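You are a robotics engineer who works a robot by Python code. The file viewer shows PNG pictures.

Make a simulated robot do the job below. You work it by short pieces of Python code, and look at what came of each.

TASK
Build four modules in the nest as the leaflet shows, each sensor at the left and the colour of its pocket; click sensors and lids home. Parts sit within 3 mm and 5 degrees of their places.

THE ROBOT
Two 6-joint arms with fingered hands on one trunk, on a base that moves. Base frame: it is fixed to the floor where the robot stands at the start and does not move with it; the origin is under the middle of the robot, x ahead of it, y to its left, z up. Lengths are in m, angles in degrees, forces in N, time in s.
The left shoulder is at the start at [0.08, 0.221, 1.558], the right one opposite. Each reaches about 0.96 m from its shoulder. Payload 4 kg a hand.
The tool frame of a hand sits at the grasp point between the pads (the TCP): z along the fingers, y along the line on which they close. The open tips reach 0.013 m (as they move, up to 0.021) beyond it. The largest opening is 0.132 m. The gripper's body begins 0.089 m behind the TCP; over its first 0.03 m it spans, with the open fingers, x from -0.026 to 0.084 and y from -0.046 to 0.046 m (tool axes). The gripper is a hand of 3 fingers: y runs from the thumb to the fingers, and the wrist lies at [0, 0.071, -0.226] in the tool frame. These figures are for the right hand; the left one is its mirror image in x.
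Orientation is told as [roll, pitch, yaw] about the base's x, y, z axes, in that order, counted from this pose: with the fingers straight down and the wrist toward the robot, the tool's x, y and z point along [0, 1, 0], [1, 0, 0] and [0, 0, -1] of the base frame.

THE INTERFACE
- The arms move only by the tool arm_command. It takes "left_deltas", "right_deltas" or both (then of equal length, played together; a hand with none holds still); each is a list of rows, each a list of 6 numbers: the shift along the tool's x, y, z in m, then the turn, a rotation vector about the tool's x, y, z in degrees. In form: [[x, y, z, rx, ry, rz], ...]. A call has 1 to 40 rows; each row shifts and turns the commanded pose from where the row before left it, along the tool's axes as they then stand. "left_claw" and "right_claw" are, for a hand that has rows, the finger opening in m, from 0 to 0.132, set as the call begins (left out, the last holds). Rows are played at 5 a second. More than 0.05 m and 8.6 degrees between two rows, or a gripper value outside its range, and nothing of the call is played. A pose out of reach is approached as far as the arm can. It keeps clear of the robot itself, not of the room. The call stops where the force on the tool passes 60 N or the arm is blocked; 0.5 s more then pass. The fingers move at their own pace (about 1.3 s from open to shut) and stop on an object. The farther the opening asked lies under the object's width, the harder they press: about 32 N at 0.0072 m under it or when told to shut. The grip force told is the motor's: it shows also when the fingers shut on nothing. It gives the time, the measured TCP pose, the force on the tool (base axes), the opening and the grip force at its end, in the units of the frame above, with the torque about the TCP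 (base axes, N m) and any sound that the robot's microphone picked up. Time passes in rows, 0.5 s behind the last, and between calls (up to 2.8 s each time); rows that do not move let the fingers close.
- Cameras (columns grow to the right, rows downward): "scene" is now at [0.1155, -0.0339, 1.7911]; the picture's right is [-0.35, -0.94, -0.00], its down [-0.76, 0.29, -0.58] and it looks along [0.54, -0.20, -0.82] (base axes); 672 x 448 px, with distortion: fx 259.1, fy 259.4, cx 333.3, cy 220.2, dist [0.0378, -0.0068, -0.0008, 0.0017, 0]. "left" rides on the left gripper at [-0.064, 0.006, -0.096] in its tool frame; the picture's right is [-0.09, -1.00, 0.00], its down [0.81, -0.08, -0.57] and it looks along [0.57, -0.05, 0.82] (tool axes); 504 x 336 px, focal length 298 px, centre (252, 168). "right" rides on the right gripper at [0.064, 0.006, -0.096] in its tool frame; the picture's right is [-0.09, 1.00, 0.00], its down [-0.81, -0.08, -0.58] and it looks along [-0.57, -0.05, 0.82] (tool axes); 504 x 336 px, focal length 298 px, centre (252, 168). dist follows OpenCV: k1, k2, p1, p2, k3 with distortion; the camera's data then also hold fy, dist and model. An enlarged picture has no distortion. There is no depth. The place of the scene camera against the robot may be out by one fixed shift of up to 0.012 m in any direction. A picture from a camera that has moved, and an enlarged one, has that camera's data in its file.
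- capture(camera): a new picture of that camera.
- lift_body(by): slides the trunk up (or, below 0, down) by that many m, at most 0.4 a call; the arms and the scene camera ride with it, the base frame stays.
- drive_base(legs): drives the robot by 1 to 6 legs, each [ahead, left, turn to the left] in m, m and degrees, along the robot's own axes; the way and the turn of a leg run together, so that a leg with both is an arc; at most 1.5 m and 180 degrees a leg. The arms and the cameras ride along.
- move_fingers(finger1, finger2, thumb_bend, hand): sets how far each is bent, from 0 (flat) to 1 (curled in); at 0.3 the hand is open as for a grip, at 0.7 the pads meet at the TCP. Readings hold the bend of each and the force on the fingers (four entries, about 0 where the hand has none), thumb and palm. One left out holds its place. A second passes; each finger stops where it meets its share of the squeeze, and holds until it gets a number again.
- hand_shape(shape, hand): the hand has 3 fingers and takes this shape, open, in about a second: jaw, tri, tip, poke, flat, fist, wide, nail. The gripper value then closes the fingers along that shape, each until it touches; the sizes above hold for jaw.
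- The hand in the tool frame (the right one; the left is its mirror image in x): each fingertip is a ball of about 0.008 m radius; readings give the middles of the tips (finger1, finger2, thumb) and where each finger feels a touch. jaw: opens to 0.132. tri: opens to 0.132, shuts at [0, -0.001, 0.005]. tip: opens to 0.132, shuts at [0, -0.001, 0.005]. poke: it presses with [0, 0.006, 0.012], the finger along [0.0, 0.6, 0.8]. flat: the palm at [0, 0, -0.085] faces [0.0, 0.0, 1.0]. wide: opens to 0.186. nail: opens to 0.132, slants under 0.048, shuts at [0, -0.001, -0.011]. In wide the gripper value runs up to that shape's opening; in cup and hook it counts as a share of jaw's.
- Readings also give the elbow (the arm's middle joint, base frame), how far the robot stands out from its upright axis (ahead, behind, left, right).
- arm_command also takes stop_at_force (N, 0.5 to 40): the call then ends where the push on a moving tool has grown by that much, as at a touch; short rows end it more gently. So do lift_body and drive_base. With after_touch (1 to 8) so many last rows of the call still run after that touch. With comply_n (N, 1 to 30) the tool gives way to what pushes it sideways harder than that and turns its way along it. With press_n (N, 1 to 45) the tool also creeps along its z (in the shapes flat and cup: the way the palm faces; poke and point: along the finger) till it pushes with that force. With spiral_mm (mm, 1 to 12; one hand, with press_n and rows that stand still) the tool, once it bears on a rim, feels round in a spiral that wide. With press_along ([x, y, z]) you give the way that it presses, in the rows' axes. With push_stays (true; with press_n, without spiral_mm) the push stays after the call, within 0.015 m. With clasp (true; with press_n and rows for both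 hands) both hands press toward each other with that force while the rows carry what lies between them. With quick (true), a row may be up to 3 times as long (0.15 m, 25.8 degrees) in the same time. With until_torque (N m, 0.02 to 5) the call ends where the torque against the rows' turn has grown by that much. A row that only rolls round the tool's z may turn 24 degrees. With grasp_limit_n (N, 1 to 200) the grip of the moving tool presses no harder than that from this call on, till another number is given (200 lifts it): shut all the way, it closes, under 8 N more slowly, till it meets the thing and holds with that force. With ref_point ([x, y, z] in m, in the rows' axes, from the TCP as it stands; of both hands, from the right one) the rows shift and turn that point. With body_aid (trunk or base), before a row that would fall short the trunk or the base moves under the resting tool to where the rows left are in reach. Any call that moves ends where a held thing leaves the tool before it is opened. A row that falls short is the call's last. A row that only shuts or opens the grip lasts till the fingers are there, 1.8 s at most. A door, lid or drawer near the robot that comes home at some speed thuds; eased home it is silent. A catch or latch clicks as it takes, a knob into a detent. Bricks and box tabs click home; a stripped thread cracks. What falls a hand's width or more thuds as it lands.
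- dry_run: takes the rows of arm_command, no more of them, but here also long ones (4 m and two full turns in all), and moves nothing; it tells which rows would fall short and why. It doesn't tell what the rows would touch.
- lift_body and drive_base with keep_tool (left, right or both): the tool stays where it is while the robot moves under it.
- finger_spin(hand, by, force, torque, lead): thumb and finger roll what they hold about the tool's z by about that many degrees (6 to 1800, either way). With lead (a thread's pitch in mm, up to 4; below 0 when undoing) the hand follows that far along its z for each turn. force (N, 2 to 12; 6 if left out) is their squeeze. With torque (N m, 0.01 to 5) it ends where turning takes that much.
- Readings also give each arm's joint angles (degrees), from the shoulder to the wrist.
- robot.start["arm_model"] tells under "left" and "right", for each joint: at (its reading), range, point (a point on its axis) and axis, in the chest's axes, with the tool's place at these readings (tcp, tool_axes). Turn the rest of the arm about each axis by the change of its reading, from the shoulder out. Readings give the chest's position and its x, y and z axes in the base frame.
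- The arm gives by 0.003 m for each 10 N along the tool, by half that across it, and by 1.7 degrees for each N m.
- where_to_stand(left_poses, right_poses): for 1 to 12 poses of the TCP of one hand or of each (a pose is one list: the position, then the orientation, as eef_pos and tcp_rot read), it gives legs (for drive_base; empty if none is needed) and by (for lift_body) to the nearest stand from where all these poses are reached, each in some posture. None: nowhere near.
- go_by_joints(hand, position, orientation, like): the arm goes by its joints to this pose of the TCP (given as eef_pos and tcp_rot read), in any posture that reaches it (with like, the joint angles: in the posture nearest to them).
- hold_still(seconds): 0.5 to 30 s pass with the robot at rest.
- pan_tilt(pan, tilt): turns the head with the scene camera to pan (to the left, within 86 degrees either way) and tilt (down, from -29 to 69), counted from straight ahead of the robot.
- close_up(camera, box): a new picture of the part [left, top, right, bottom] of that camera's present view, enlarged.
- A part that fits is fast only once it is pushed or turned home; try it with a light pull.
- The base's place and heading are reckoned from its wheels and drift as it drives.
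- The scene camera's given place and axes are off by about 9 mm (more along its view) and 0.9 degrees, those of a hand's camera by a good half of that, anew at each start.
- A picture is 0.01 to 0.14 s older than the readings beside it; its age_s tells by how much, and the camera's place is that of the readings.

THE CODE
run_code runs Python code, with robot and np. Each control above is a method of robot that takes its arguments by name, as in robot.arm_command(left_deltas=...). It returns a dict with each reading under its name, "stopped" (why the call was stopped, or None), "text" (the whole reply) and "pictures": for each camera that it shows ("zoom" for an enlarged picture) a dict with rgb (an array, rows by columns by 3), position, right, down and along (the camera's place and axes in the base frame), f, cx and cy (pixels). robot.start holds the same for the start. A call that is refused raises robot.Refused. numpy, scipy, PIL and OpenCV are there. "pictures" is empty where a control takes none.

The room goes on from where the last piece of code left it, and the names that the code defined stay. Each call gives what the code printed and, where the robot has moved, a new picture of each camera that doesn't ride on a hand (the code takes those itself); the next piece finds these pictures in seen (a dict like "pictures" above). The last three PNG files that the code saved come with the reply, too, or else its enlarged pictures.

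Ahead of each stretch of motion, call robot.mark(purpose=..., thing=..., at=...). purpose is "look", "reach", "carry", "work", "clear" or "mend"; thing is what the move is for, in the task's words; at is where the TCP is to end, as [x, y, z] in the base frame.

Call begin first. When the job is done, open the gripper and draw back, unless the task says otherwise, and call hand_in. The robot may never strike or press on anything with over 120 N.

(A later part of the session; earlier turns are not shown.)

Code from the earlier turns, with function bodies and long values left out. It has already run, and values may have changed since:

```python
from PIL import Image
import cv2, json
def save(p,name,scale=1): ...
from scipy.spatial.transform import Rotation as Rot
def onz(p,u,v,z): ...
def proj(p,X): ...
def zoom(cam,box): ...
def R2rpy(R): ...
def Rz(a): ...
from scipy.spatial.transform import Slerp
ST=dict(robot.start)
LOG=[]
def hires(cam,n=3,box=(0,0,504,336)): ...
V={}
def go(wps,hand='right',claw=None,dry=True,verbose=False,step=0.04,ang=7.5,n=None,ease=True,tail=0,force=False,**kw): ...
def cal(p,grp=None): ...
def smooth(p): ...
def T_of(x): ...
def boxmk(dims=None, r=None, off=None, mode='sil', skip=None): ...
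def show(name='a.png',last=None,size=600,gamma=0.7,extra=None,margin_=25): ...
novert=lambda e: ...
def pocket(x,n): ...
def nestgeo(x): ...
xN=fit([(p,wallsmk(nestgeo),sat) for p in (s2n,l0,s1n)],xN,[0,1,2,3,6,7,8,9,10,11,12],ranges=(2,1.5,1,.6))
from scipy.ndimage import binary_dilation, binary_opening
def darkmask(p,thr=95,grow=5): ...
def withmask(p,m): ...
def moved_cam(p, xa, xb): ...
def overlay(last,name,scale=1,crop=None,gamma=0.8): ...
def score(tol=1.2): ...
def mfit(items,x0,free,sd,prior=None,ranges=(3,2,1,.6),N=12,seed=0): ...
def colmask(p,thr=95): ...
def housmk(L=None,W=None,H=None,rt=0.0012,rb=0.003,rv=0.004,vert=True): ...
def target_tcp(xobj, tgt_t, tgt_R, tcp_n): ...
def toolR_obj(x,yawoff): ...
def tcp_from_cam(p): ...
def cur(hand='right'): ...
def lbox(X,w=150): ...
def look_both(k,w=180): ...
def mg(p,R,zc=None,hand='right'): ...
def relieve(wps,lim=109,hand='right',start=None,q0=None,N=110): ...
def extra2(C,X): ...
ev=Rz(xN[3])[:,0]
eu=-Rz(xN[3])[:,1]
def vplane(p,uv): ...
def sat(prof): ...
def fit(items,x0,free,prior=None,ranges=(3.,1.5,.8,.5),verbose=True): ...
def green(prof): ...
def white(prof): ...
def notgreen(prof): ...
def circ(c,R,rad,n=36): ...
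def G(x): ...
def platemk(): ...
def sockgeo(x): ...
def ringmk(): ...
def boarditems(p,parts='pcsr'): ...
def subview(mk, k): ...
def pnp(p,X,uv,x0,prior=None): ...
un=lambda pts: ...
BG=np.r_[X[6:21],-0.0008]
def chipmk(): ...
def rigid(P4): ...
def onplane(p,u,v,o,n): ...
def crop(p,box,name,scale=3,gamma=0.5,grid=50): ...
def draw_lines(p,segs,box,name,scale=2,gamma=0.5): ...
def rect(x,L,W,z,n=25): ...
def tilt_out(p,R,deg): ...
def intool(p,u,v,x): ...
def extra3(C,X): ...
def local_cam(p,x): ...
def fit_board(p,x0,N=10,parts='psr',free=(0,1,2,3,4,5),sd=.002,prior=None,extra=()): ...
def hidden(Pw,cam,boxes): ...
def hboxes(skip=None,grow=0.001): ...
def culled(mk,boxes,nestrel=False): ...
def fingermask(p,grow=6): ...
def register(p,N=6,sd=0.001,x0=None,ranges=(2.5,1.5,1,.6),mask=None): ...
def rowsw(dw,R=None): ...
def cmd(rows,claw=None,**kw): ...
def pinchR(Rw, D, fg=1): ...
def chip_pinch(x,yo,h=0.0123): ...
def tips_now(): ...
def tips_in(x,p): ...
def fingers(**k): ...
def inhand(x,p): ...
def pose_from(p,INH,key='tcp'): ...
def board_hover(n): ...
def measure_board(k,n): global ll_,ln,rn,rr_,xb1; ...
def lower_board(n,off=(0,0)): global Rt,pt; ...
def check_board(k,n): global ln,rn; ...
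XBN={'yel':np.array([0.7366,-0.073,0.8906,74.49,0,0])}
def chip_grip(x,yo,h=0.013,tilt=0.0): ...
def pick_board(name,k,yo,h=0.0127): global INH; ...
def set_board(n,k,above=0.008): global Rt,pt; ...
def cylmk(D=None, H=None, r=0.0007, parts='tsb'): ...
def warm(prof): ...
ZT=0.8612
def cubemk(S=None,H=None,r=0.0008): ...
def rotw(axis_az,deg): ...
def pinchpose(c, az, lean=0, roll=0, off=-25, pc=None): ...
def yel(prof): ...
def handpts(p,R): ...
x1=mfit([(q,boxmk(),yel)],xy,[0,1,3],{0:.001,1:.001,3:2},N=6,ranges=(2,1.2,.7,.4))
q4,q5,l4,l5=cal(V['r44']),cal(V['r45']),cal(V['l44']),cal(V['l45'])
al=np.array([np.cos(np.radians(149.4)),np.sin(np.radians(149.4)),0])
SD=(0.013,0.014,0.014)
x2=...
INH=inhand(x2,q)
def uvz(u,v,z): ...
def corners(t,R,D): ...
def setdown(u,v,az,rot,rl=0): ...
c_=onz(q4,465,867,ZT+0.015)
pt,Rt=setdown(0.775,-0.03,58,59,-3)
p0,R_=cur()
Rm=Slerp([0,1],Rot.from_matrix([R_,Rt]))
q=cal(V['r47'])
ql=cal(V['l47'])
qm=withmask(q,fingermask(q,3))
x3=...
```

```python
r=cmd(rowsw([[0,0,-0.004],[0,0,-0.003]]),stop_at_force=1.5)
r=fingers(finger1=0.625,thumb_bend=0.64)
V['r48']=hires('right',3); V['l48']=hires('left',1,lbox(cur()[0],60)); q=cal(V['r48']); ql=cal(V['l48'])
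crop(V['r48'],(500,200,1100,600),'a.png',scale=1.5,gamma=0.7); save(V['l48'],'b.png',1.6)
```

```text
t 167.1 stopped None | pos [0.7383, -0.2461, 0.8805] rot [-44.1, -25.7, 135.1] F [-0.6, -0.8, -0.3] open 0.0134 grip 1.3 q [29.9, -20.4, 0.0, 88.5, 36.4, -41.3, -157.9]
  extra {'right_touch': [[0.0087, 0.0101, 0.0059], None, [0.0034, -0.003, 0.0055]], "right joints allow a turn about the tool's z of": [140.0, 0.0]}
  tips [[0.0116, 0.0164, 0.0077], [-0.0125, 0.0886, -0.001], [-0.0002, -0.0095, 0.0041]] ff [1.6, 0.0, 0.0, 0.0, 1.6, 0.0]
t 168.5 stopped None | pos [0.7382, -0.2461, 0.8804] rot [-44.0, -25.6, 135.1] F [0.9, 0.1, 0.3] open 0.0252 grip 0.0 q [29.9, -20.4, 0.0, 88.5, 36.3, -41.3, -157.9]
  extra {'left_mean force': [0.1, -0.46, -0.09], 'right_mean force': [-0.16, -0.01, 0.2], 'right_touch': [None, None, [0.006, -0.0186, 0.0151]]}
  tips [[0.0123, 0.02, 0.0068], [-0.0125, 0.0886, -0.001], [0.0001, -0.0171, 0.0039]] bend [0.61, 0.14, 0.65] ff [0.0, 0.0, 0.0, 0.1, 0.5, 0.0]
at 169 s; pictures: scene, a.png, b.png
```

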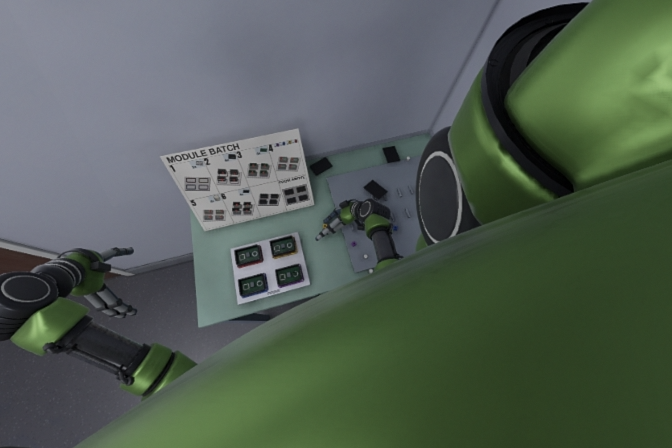

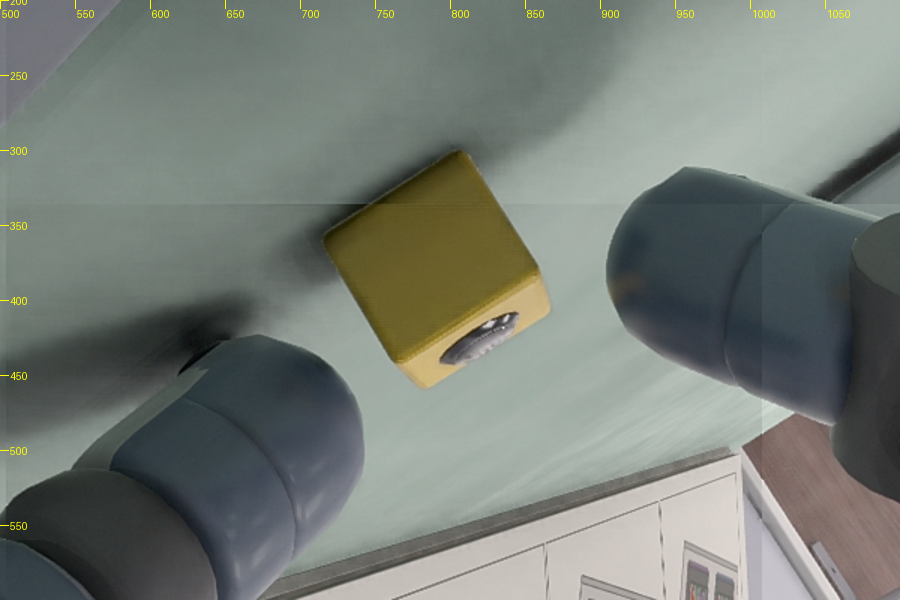

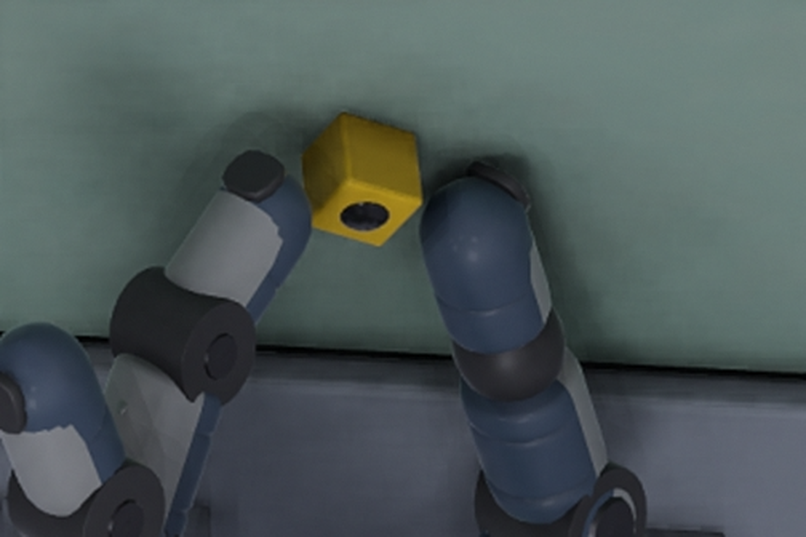

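```python
CS=(0.014,0.014,0.013)
xs=mfit([(q,boxmk(CS,0.0008),yel),(ql,boxmk(CS,0.0008),yel)],np.r_[0.7385,-0.238,ZT,60,0,0],[0,1,2,3],{0:.001,1:.001,3:3},N=10,ranges=(3,1.5,.7,.4)); print(xs); show('a.png',size=400)
print(tips_in(xs,q))
PC=np.array([0.0058,0.0015,0.0052])
cS=np.r_[xs[:2],ZT+0.013+0.0027]
pG,RG=pinchpose(cS,xs[3]+90,0,3.5,off=-24.5); print(handpts(pG,RG),mg(pG,RG))
robot.mark(purpose='reach',thing='yellow sensor',at=[float(a) for a in pG])
p0,R_=cur(); c0=p0+R_@PC; Rm=Slerp([0,1],Rot.from_matrix([R_,RG]))
wps=[]
for s,dz in [(0.08,0.004),(0.3,0.007),(0.6,0.007),(1,0.002)]:
    Rs=Rm(s).as_matrix(); c=c0+(cS-c0)*min(1,s*1.5)+[0,0,dz]; wps.append((c-Rs@PC,Rs))
r=go(wps,step=0.02,ang=7)
print(ST['right_fingertips'],ST['right_bend'],ST['right_finger forces'])
V['r49']=hires('right',3); V['l49']=hires('left',1,lbox(cur()[0],60)); q=cal(V['r49']); ql=cal(V['l49']); qm=withmask(q,fingermask(q,3))
xs2=mfit([(qm,boxmk(CS,0.0008),yel),(ql,boxmk(CS,0.0008),yel)],xs,[0,1,2,3],{0:.001,1:.001,3:3},N=8,ranges=(2,1.2,.7,.4)); print(xs2); show('b.png',size=500)
print(tips_in(xs2,q))
```

```text
best 48
   n 42/60 med|e| 0.37px in1px 0.64 px/mm 7.6
   n 19/60 med|e| 0.46px in1px 0.89 px/mm 3.9
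   sd [0.24 0.31 0.14 0.82]
[ 0.7371 -0.2407  0.8592 48.6483  0.      0.    ]
[[ -5.9  17.9  18.2]
 [  9.6  69.   68.5]
 [ -1.4 -20.5  11.7]]
[[ 0.7235 -0.2265  0.0153]
 [ 0.7185 -0.1541  0.0263]
 [ 0.7499 -0.2554  0.0158]] 36(j5,el91)
right rows 9 ik (np.float64(19.5), 6, 0) [-13. -11.   0.  91. -37. -79. -90.]
t 171.0 stopped None | pos [0.7427, -0.2394, 0.885] rot [1.4, -3.0, 113.8] F [-0.5, -0.7, 0.0] open 0.027 grip 0.0 q [-13.5, -11.5, 0.0, 91.5, -37.7, -79.5, -89.6]
  extra {"right joints allow a turn about the tool's z of": [70.0, -60.0]}
  err mm [0.1 0.2 2.2] deg [-0.11 -0.08 -0.32]
[[0.0122, 0.0212, 0.0046], [-0.0125, 0.0886, -0.001], [0.0, -0.0188, 0.0056]] [0.62, 0.14, 0.65] [0.0, 0.0, 0.0, 0.0, 0.0, 0.0]
  best 34
   n 24/60 med|e| 0.49px in1px 0.75 px/mm 7.0
   n 25/60 med|e| 1.17px in1px 0.48 px/mm 3.9
   sd [0.15 0.12 0.23 1.46]
[ 0.739  -0.239   0.8583 52.6962  0.      0.    ]
[[  1.6  20.9  24.6]
 [ 55.8  67.6  33.1]
 [ -7.  -19.9  21.1]]
at 171 s; pictures: scene, a.png, b.png
```

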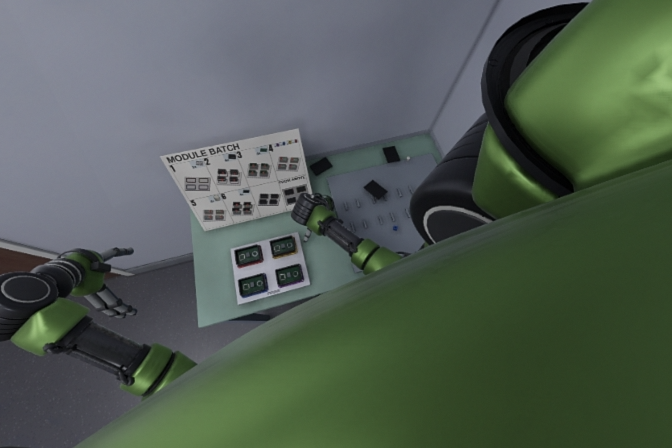

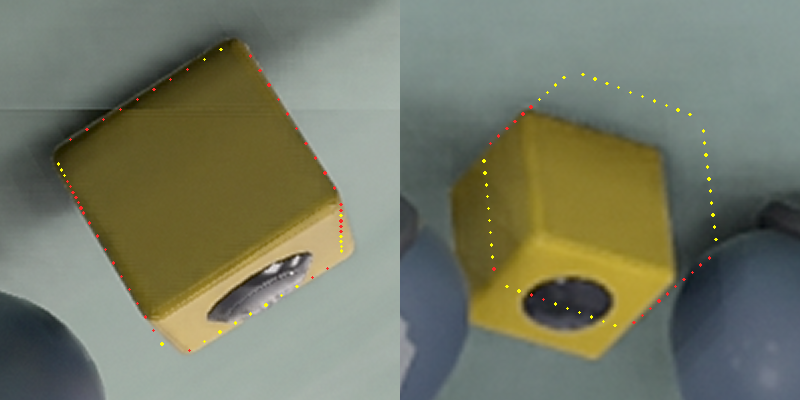

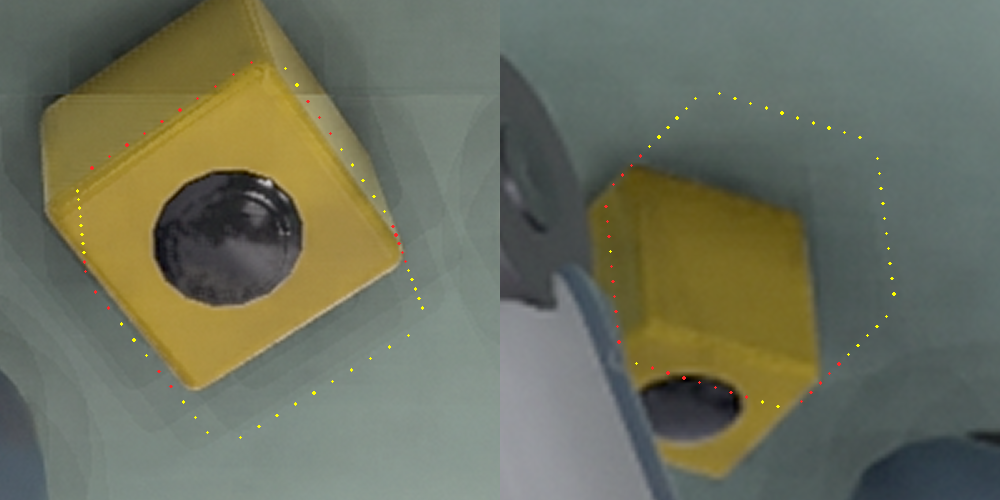

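```python
from scipy.ndimage import label as ndlabel
def colmask(p,col):
    a=smooth(p); r,g,b=a[...,0],a[...,1],a[...,2]
    if col=='yel': return (b<0.55*g)&(r>g)
    if col=='pur': return (g<0.62*r)&(g<0.6*b)
    if col=='red': return (g<0.55*r)&(b<0.6*r)
    if col=='blue': return (r<0.4*b)&(g<0.68*b)
def blob(p,m,X,rad=0.02):
    u,v=proj(p,X)[0]; rr=rad*p['f']/((X-p['position'])@p['along']); yy,xx=np.mgrid[:m.shape[0],:m.shape[1]]
    m=binary_opening(m&((xx-u)**2+(yy-v)**2<rr**2),iterations=2); L,n=ndlabel(m); k=np.argmax(np.bincount(L.ravel())[1:])+1
    pts=np.c_[xx[L==k],yy[L==k]].astype(np.int32); M=cv2.moments(cv2.convexHull(pts)); return M['m10']/M['m00'],M['m01']/M['m00']
def cpur(prof): return 150*(0.5*(prof[...,0]+prof[...,2])-prof[...,1])/(prof.max(-1)+15)
def cred(prof): return 150*(prof[...,0]-0.5*(prof[...,1]+prof[...,2]))/(prof.max(-1)+15)
def cblue(prof): return 150*(prof[...,2]-prof[...,0])/(prof.max(-1)+15)
CK=dict(yel=yel,pur=cpur,red=cred,blue=cblue)
def fit_sensor(q,col,X,z0,ql=None,yaws=None,free=(0,1,3),mask=True):
    c=onz(q,*blob(q,colmask(q,col),np.r_[X[:2],z0+.007]),z0+0.007); qm=withmask(q,fingermask(q,3)) if mask else q
    its=[(qm,boxmk(CS,0.0008),CK[col])]+([(ql,boxmk(CS,0.0008),CK[col])] if ql is not None else []); best=None
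    for y in (yaws if yaws is not None else range(0,90,10)):
        x=fit(its,np.r_[c[:2],z0,y,0,0],list(free),ranges=(2.5,1.5,.8,.5),verbose=False); s=score()
        if best is None or s>best[0]: best=(s,x)
    return fit(its,best[1],list(free),ranges=(.8,.5))
xs=fit_sensor(q,'yel',xs2,ZT); print(xs)
xs2=fit_sensor(q,'yel',xs2,ZT,ql,yaws=[xs[3]],free=(0,1,2,3)); print(xs2); show('a.png',size=500); print(tips_in(xs2,q))
```

```text
   n 59/60 med|e| 0.65px in1px 0.75 px/mm 7.3
   sd [0.13 0.1  1.29]
[ 0.7345 -0.2428  0.8612 54.6345  0.      0.    ]
   n 60/60 med|e| 0.93px in1px 0.55 px/mm 7.3
   n 32/60 med|e| 1.32px in1px 0.41 px/mm 3.9
   sd [0.12 0.09 0.15 1.22]
[ 0.7344 -0.2428  0.8612 53.9836  0.      0.    ]
[[  7.8  19.3  21.7]
 [ 63.   64.8  30.3]
 [ -1.7 -21.2  18.3]]
at 171 s; pictures: a.png
```

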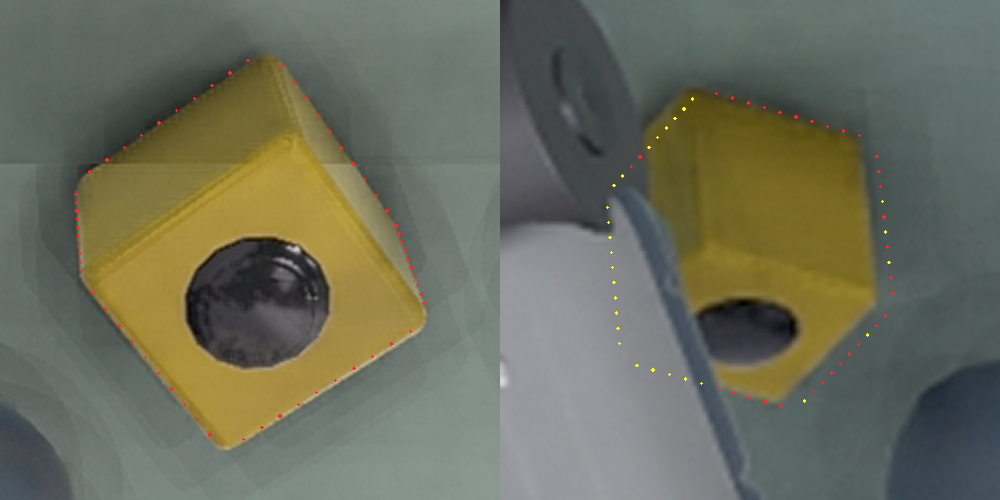

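```python
q8,l8=cal(V['r48']),cal(V['l48'])
xx=np.r_[xs[:6],.014,.014,.013,.0008]
for nm,a in dict(r49=q,r48=q8,l48=l8).items():
    x=mfit([(a,boxmk(),yel)],xx,[0,1,3,6,7,8],{0:.001,1:.001,3:3},N=8,ranges=(3,1.5,.7,.4)); print(nm,x)
x=mfit([(a,boxmk(),yel) for a in (q,q8)],xx,[0,1,2,3,6,7,8],{0:.001,1:.001,3:3},N=8,ranges=(3,1.5,.7,.4)); print('rr',x); show('a.png',size=500)
x=mfit([(a,boxmk(),yel) for a in (q,l8)],xx,[0,1,2,3,6,7,8],{0:.001,1:.001,3:3},N=8,ranges=(3,1.5,.7,.4)); print('rl',x); show('b.png',size=500)
```

```text
best 58
   n 60/60 med|e| 0.25px in1px 0.92 px/mm 7.3
   sd [0.21 0.15 0.98 0.4  0.18 0.75]
r49 [ 0.7345 -0.2428  0.8612 53.0783  0.      0.      0.0142  0.0142  0.0134  0.0008]
  best 56
   n 56/60 med|e| 0.10px in1px 1.00 px/mm 8.3
   sd [0.68 0.92 0.99 2.18 0.17 0.47]
r48 [ 0.7331 -0.2456  0.8612 53.5071  0.      0.      0.0128  0.0135  0.0128  0.0008]
  best 56
   n 57/60 med|e| 0.16px in1px 0.98 px/mm 3.9
   sd [0.12 0.31 1.95 0.42 0.28 0.32]
l48 [ 0.7336 -0.2421  0.8612 53.0819  0.      0.      0.0138  0.014   0.013   0.0008]
  best 98
   n 51/60 med|e| 0.35px in1px 0.80 px/mm 7.2
   n 56/60 med|e| 0.31px in1px 1.00 px/mm 8.1
   sd [0.09 0.09 0.15 0.65 0.21 0.11 0.22]
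rr [ 0.7353 -0.2425  0.8601 53.7177  0.      0.      0.0146  0.0139  0.0129  0.0008]
  best 78
   n 47/60 med|e| 0.80px in1px 0.66 px/mm 7.3
   n 54/60 med|e| 0.39px in1px 0.74 px/mm 3.9
   sd [0.1  0.14 0.23 1.25 0.36 0.15 0.32]
rl [ 0.734  -0.2434  0.8601 54.6327  0.      0.      0.0123  0.0143  0.0142  0.0008]
at 171 s; pictures: a.png, b.png
```

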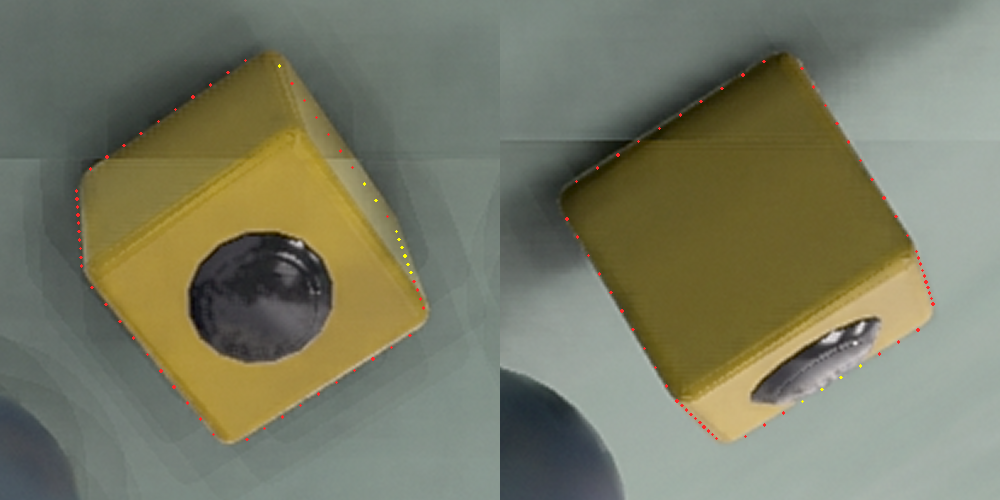

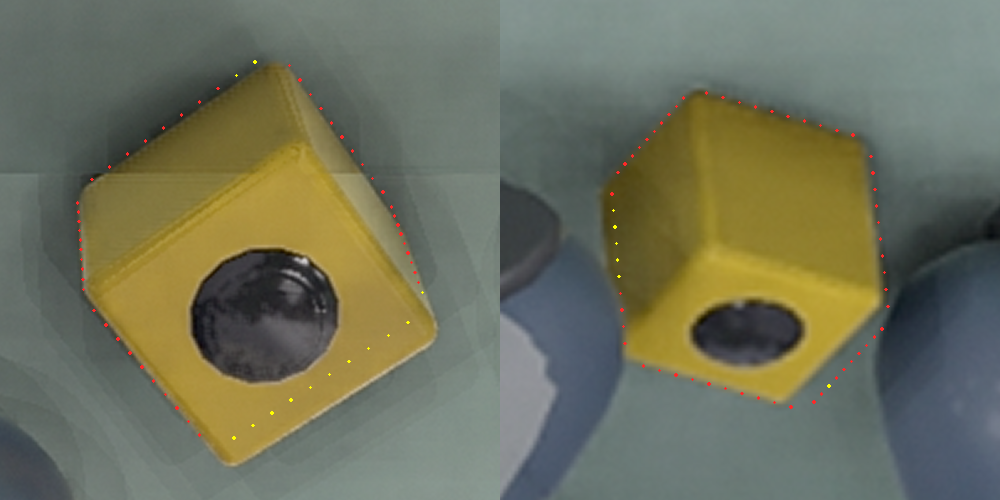

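```python
p_,R_=q8['tcp']; print('table by touch',(p_+R_@np.array([0.006,-0.0186,0.0151]))[2]-ZT)
xs[3]=53.5
PC=np.array([0.0058,0.0023,0.0052])
cS=np.r_[xs[:2],ZT+0.013+0.0026]
pG,RG=pinchpose(cS,xs[3]+90,0,3.5,off=-25.5)
r=go([(pG,RG)],step=0.004,ease=False)
V['r50']=hires('right',3); q=cal(V['r50'])
x=fit_sensor(q,'yel',xs,ZT,yaws=[53]); print(x); print(tips_in(x,q)); p_,R_=q['tcp']; print('pinch centre in part',np.round((p_+R_@PC-x[:3])@T_of(x)[1]*1000,1)); show('a.png',size=400)
```

```text
table by touch -0.001925896638735436
right rows 2 ik (np.float64(37.3), 5, 0) [-13. -12.   0.  91. -37. -76. -93.]
t 171.9 stopped None | pos [0.7403, -0.2426, 0.8801] rot [1.7, -3.1, 118.0] F [-0.2, -0.1, 0.2] open 0.027 grip 0.1 q [-13.0, -12.3, 0.0, 91.4, -37.7, -76.2, -92.9]
  extra {"right joints allow a turn about the tool's z of": [70.0, -60.0]}
  err mm [ 0.5  0.7 -1.6] deg [0.   0.09 0.  ]
   n 58/60 med|e| 0.43px in1px 0.90 px/mm 7.5
   sd [0.11 0.1  1.05]
[ 0.7348 -0.2423  0.8612 53.2431  0.      0.    ]
[[  2.5  19.6  15.8]
 [ 53.6  69.6  24.5]
 [ -3.5 -21.6  12.3]]
pinch centre in part [ 0.3 -0.1 14. ]
at 172 s; pictures: scene, a.png
```

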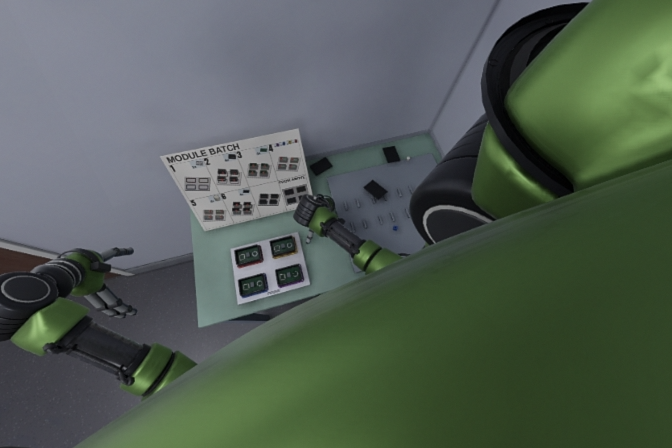

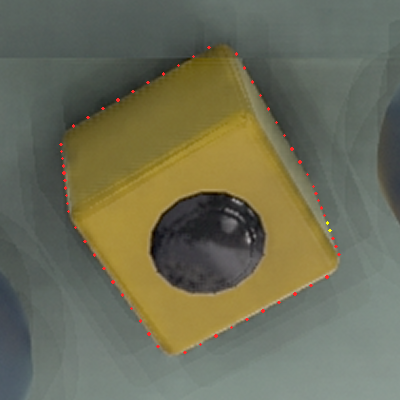

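```python
r=fingers(finger1=0.70,thumb_bend=0.69)
V['r51']=hires('right',3); V['l51']=hires('left',1,lbox(cur()[0],48)); q=cal(V['r51']); ql=cal(V['l51']); qm=withmask(q,fingermask(q,3))
x=mfit([(qm,boxmk(CS,0.0008),yel)],x,[0,1,3,4,5],{0:.001,1:.001,3:3},prior={4:(0,4),5:(0,4)},N=8,ranges=(2,1.2,.7,.4)); print(x); print(tips_in(x,q)); show('a.png',size=500)
p_,R_=q['tcp']; print([np.round((p_+R_@np.array(t)-x[:3])@T_of(x)[1]*1000,1) for t in ST['right_touch'] if t]); save(V['l51'],'b.png',1.6)
```

```text
t 173.3 stopped None | pos [0.7399, -0.2427, 0.8797] rot [1.7, -3.1, 118.0] F [0.0, -0.6, -0.1] open 0.0148 grip 0.5 q [-13.0, -12.3, 0.0, 91.4, -37.7, -76.1, -92.8]
  extra {'left_mean force': [0.03, 0.1, -0.09], 'right_mean force': [0.05, -0.24, 0.09], 'right_touch': [[0.0081, 0.009, 0.0075], None, [0.0042, -0.0037, 0.0064]]}
  tips [[0.0127, 0.0161, 0.0074], [-0.0125, 0.0886, -0.001], [0.0, -0.0109, 0.0045]] bend [0.64, 0.14, 0.69] ff [0.5, 0.0, 0.0, 0.0, 0.5, 0.0]
  best 42
   n 49/60 med|e| 0.43px in1px 0.76 px/mm 7.5
   sd [0.2  0.21 0.97 1.12 2.03]
[ 0.7347 -0.2422  0.8612 51.9688 -3.3328  0.9265]
[[ -0.9  14.8  13.2]
 [ 51.4  69.4  29. ]
 [ -0.3 -15.2  12.5]]
[array([ 0.4,  6.5, 12.1]), array([-1.2, -6.7, 11.6])]
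at 173 s; pictures: scene, a.png, b.png
```

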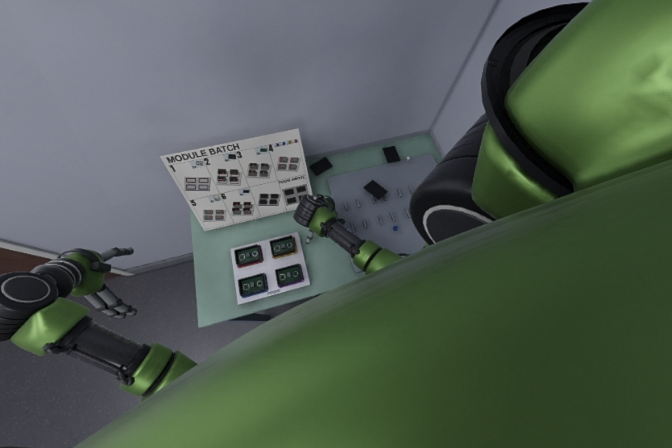

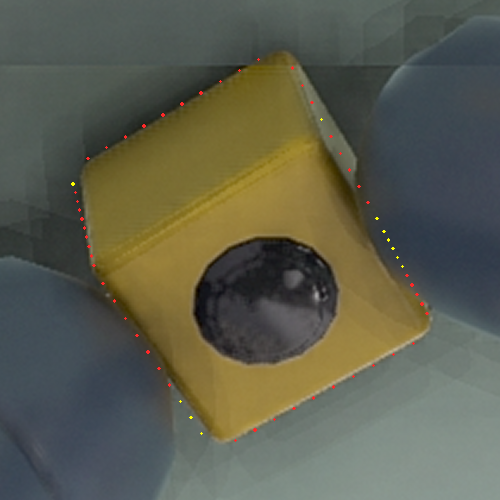

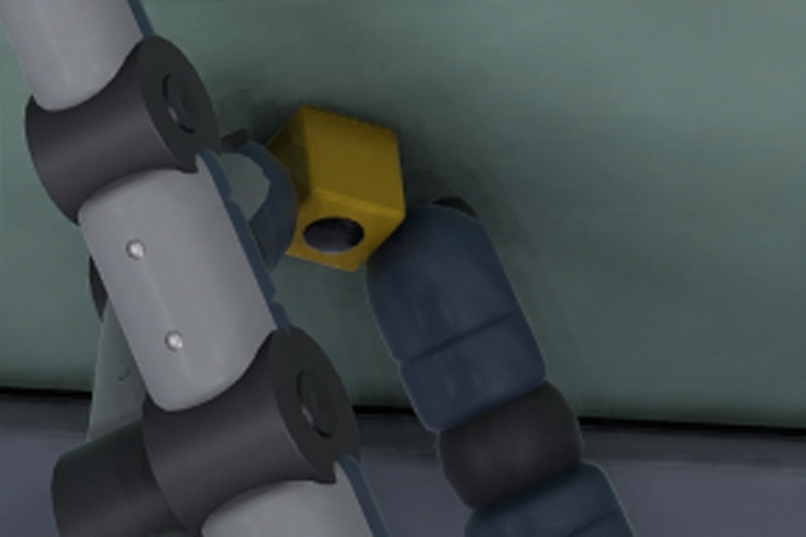

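```python
r=fingers(finger1=0.635,thumb_bend=0.672)
r=cmd(rowsw([[0,0,0.0026]]))
r=fingers(finger1=0.70,thumb_bend=0.69)
def pinchinfo():
    T=np.array(ST['right_fingertips']); d=T[0]-T[2]; D=np.linalg.norm(d); s=f'D {D*1000:.1f} ff {ST["right_finger forces"][0]},{ST["right_finger forces"][4]}'
    t=LOG[-1].get('right_touch')
    if t and t[0] and t[2]:
        z=np.array([0,0,1.]); z=z-d*(z@d)/D**2; z/=np.linalg.norm(z)
        s+=f' contacts below the tips {(np.array(t[0])-T[0])@z*1000:.1f} {(np.array(t[2])-T[2])@z*1000:.1f}'
    print(s)
pinchinfo()
V['r52']=hires('right',3); V['l52']=hires('left',1,lbox(cur()[0],48)); q=cal(V['r52']); ql=cal(V['l52']); qm=withmask(q,fingermask(q,3))
x=mfit([(qm,boxmk(CS,0.0008),yel)],x,[0,1,3,4,5],{0:.001,1:.001,3:3},prior={4:(0,4),5:(0,4)},N=8,ranges=(2,1.2,.7,.4)); print(x); print(tips_in(x,q)); show('a.png',size=500); save(V['l52'],'b.png',1.2)
```

```text
t 174.4 stopped None | pos [0.74, -0.2427, 0.8797] rot [1.7, -3.1, 118.0] F [-0.8, 0.3, 1.0] open 0.0206 grip 0.1 q [-13.0, -12.3, 0.0, 91.4, -37.7, -76.1, -92.8]
  extra {'left_mean force': [0.0, -0.14, 0.15], 'right_mean force': [-0.06, -0.07, 0.03]}
  tips [[0.0114, 0.0194, 0.007], [-0.0125, 0.0886, -0.001], [0.0, -0.0138, 0.0041]] bend [0.63, 0.14, 0.67] ff [0.0, 0.0, 0.0, 0.0, 0.0, 0.0]
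t 175.2 stopped None | pos [0.7391, -0.2435, 0.8813] rot [1.7, -3.1, 118.0] F [0.1, 0.1, 0.1] open 0.0223 grip 0.0 q [-13.0, -12.5, 0.0, 92.0, -37.7, -76.4, -93.1]
  extra {"right joints allow a turn about the tool's z of": [70.0, -60.0]}
  tips [[0.0116, 0.0211, 0.0051], [-0.0125, 0.0886, -0.001], [0.0, -0.0138, 0.0041]] ff [0.0, 0.0, 0.0, 0.1, 0.0, 0.0]
t 176.7 stopped None | pos [0.7394, -0.2424, 0.8817] rot [1.7, -3.1, 118.0] F [-0.5, -0.1, 0.6] open 0.0129 grip 1.1 q [-13.0, -12.4, 0.0, 91.8, -37.7, -76.4, -93.1]
  extra {'left_mean force': [0.05, -0.05, 0.01], 'right_mean force': [-0.07, -0.01, 0.42], 'right_touch': [[0.009, 0.0085, 0.0087], None, [0.0033, -0.0034, 0.0092]]}
  tips [[0.0119, 0.0148, 0.0071], [-0.0125, 0.0886, -0.001], [-0.0004, -0.0104, 0.0053]] bend [0.65, 0.14, 0.7] ff [0.9, 0.0, 0.0, 0.1, 0.5, 0.1]
D 28.1 ff 0.9,0.5 contacts below the tips 2.0 3.4
  best 35
   n 42/60 med|e| 0.32px in1px 0.81 px/mm 7.3
   sd [0.19 0.2  1.31 1.12 1.92]
[ 0.7334 -0.243   0.8612 54.5438  0.533   1.3709]
[[  0.1  13.9  16. ]
 [ 54.6  68.4  28.3]
 [ -0.2 -14.2  16.3]]
at 177 s; pictures: scene, a.png, b.png
```

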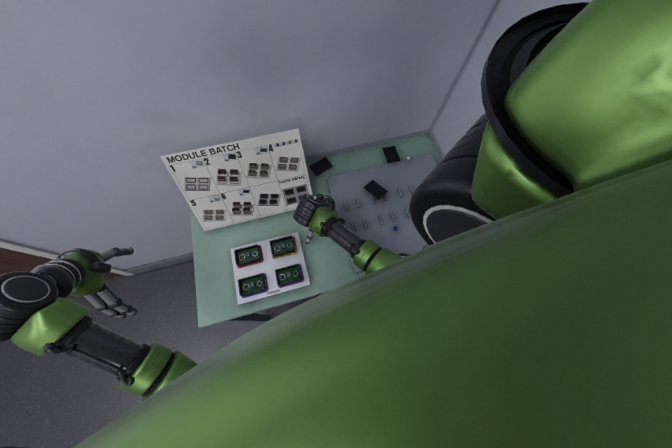

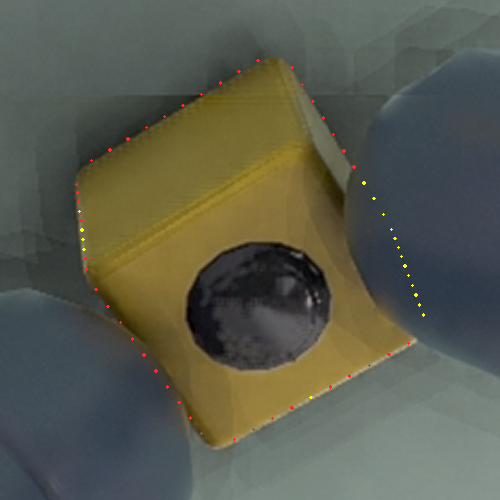

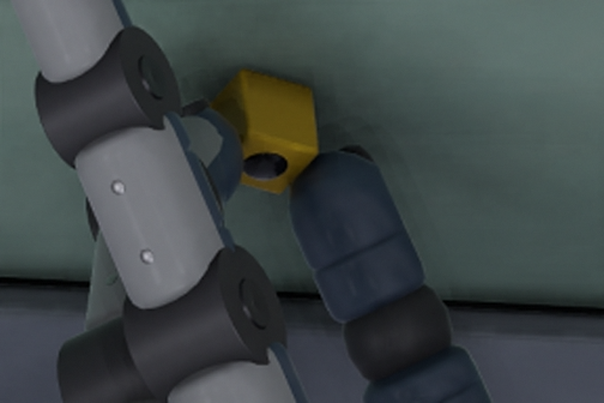

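```python
INH0=inhand(x,q)
robot.mark(purpose='carry',thing='yellow sensor',at=[0.743,-0.051,0.915])
r=cmd(rowsw([[0,0,0.003],[0,0,0.005],[0,0,0.004]])); pinchinfo()
V['r53']=hires('right',3); V['l53']=hires('left',1,lbox(cur()[0],48)); q=cal(V['r53']); ql=cal(V['l53']); qm=withmask(q,fingermask(q,3))
x0=pose_from(q,INH0); print(x0)
x=mfit([(qm,boxmk(CS,0.0008),yel)],x0,[0,1,3,4,5],{0:.001,1:.001,3:3},prior={4:(0,4),5:(0,4)},N=8,ranges=(2,1.2,.7,.4)); print(x); print(tips_in(x,q)); show('a.png',size=500); save(V['l53'],'b.png',1.2)
```

```text
t 177.9 stopped None | pos [0.7397, -0.2434, 0.893] rot [1.7, -3.1, 118.0] F [0.7, 0.2, -0.7] open 0.0121 grip 1.1 q [-13.0, -12.9, 0.0, 94.4, -37.4, -78.0, -94.4]
  extra {'right_touch': [[0.0087, 0.0074, 0.0091], None, [0.0035, -0.0057, 0.0093]], "right joints allow a turn about the tool's z of": [70.0, -60.0]}
  tips [[0.0125, 0.013, 0.0058], [-0.0125, 0.0886, -0.001], [-0.0002, -0.0118, 0.0036]] ff [1.1, 0.0, 0.1, 0.0, 1.1, 0.0]
D 27.9 ff 1.1,1.1 contacts below the tips 3.8 5.1
[ 0.7332 -0.2432  0.8731 54.5969  0.5174  1.2245]
  best 38
   n 41/60 med|e| 0.30px in1px 0.83 px/mm 7.3
   sd [0.2  0.19 1.33 1.33 1.76]
[ 0.7339 -0.2443  0.8731 55.8829  1.1941  0.5819]
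[[ -0.2  13.9  17.1]
 [ 57.1  68.7  26.9]
 [ -0.6 -14.   18.1]]
at 178 s; pictures: scene, a.png, b.png
```

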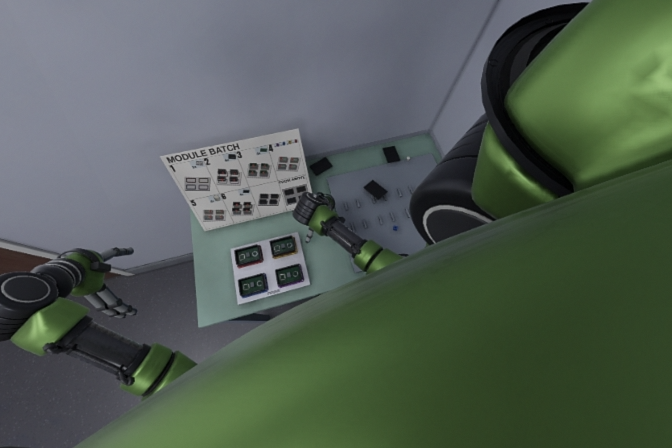

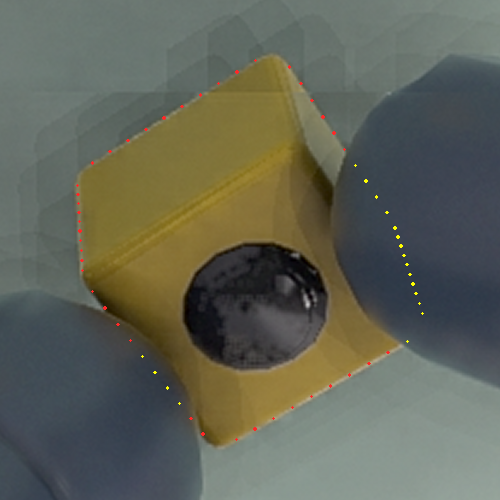

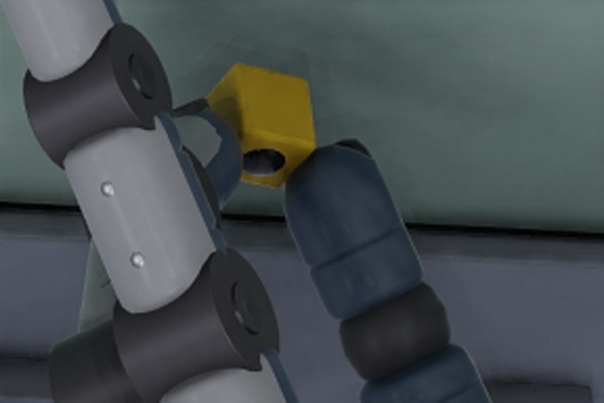

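```python
def pz(): 
    z=zoom('right',[222,106,306,162]); return np.asarray(z['rgb'])
z1=pz()
r=cmd(rowsw([[0,0.001,0.006],[0,0.003,0.008],[0,0.003,0.006]])); pinchinfo()
z2=pz()
Image.fromarray(np.hstack([z1,z2]).astype(np.uint8)).resize((1512,504),Image.BICUBIC).save('a.png')
Image.fromarray(np.clip(128+2*(z2.astype(int)-z1),0,255).astype(np.uint8)).resize((1008,672),Image.BICUBIC).save('b.png')
```

```text
t 179.0 stopped None | pos [0.7403, -0.2351, 0.9136] rot [1.7, -3.1, 117.9] F [0.9, 0.2, -0.8] open 0.0121 grip 0.9 q [-14.4, -13.3, 0.0, 98.1, -37.1, -81.5, -95.3]
  extra {'right_touch': [[0.0094, 0.0073, 0.0082], None, [0.002, -0.0066, 0.0091]], "right joints allow a turn about the tool's z of": [60.0, -60.0]}
  tips [[0.0125, 0.013, 0.0058], [-0.0125, 0.0886, -0.001], [-0.0002, -0.0118, 0.0036]] ff [1.1, 0.1, 0.0, 0.0, 1.1, 0.0]
D 27.9 ff 1.1,1.1 contacts below the tips 2.9 5.0
at 179 s; pictures: scene, a.png, b.png
```

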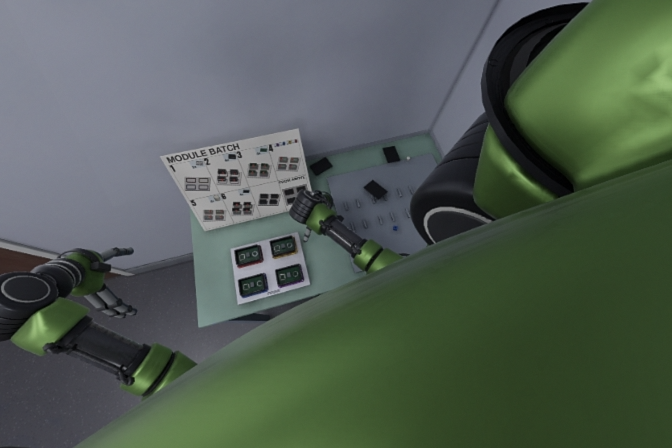

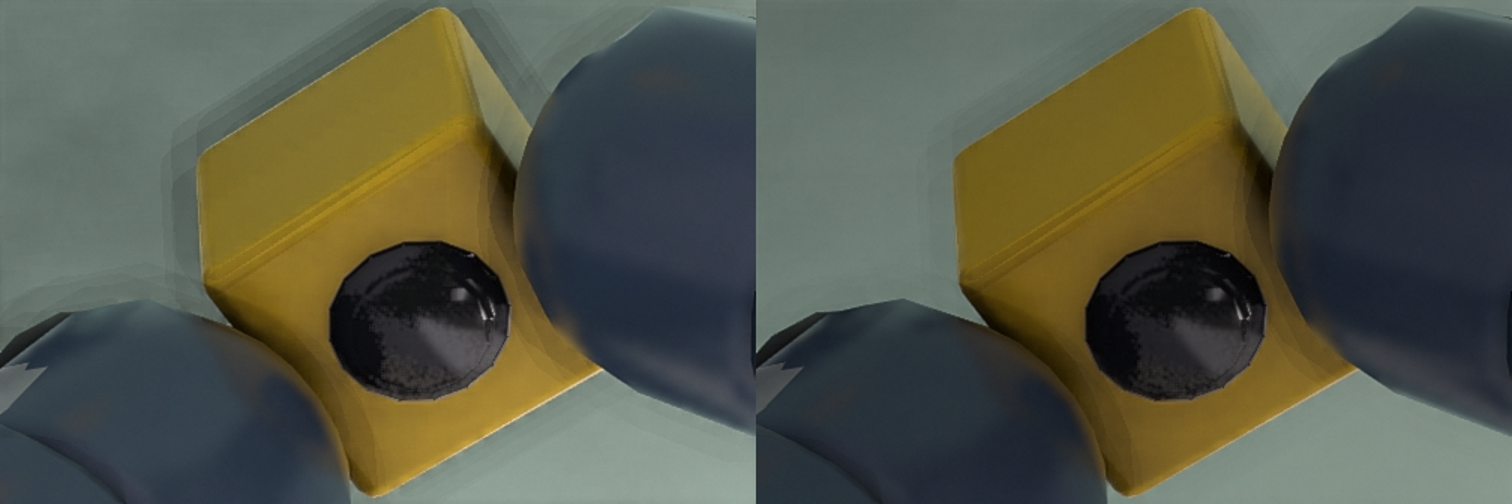

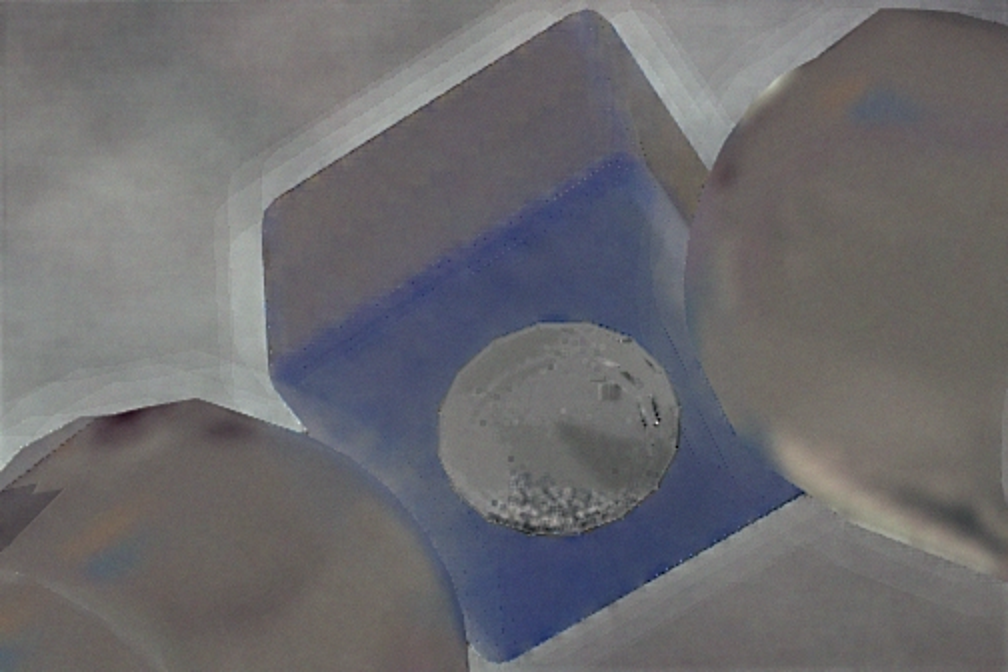

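```python
INH=inhand(x,q)
def sockpose(xb,dz): t,R=T_of(np.r_[xb[:4],0,0]); return t+R[:,0]*BG[6]+[0,0,dz],R
def hand_for(t,R,INH): Rt=R@INH[1].T; return t-Rt@INH[0],Rt
ts,Rs=sockpose(XBN['yel'],0.0042+0.008); pt,Rt=hand_for(ts,Rs,INH); print(pt,R2rpy(Rt),mg(pt,Rt))
p0,R_=cur()
r=go([(np.r_[p0[:2]+[0,0.035],0.942],R_),(np.r_[pt[:2]+[0,-0.06],0.950],Rt),(np.r_[pt[:2],0.944],Rt),(pt,Rt)],step=0.025); pinchinfo()
rr_,ll_=look_both('54',90); crop(V['r54'],(300,100,1300,800),'a.png',scale=1.2,gamma=0.7,grid=100); save(V['l54'],'b.png',1)
```

```text
[ 0.7474 -0.0479  0.925 ] [  0.494   -2.4297 136.6328] 28(j5,el88)
right rows 11 ik (np.float64(25.2), 5, 8) [-41.  -1.   0.  88. -37. -87. -89.]
t 181.2 stopped stopped in row 10 (right hand): the held thing left the tool; the commanded pose is now the measured one | pos [0.7459, -0.0911, 0.9494] rot [0.7, -2.6, 136.6] F [0.3, -0.7, -0.2] open 0.0095 grip 0.1 q [-36.9, -5.9, 0.0, 97.3, -37.3, -88.3, -95.5]
  extra {"right joints allow a turn about the tool's z of": [40.0, -60.0], 'stopped in row 10 (right hand)': 'the held thing left the tool; the commanded pose is now the measured one'}
  err mm [ -2.6 -42.4  26.9] deg [ 0.15  0.17 -0.11]
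D 24.6 ff 0.0,0.0
at 181 s; pictures: scene, a.png, b.png
```

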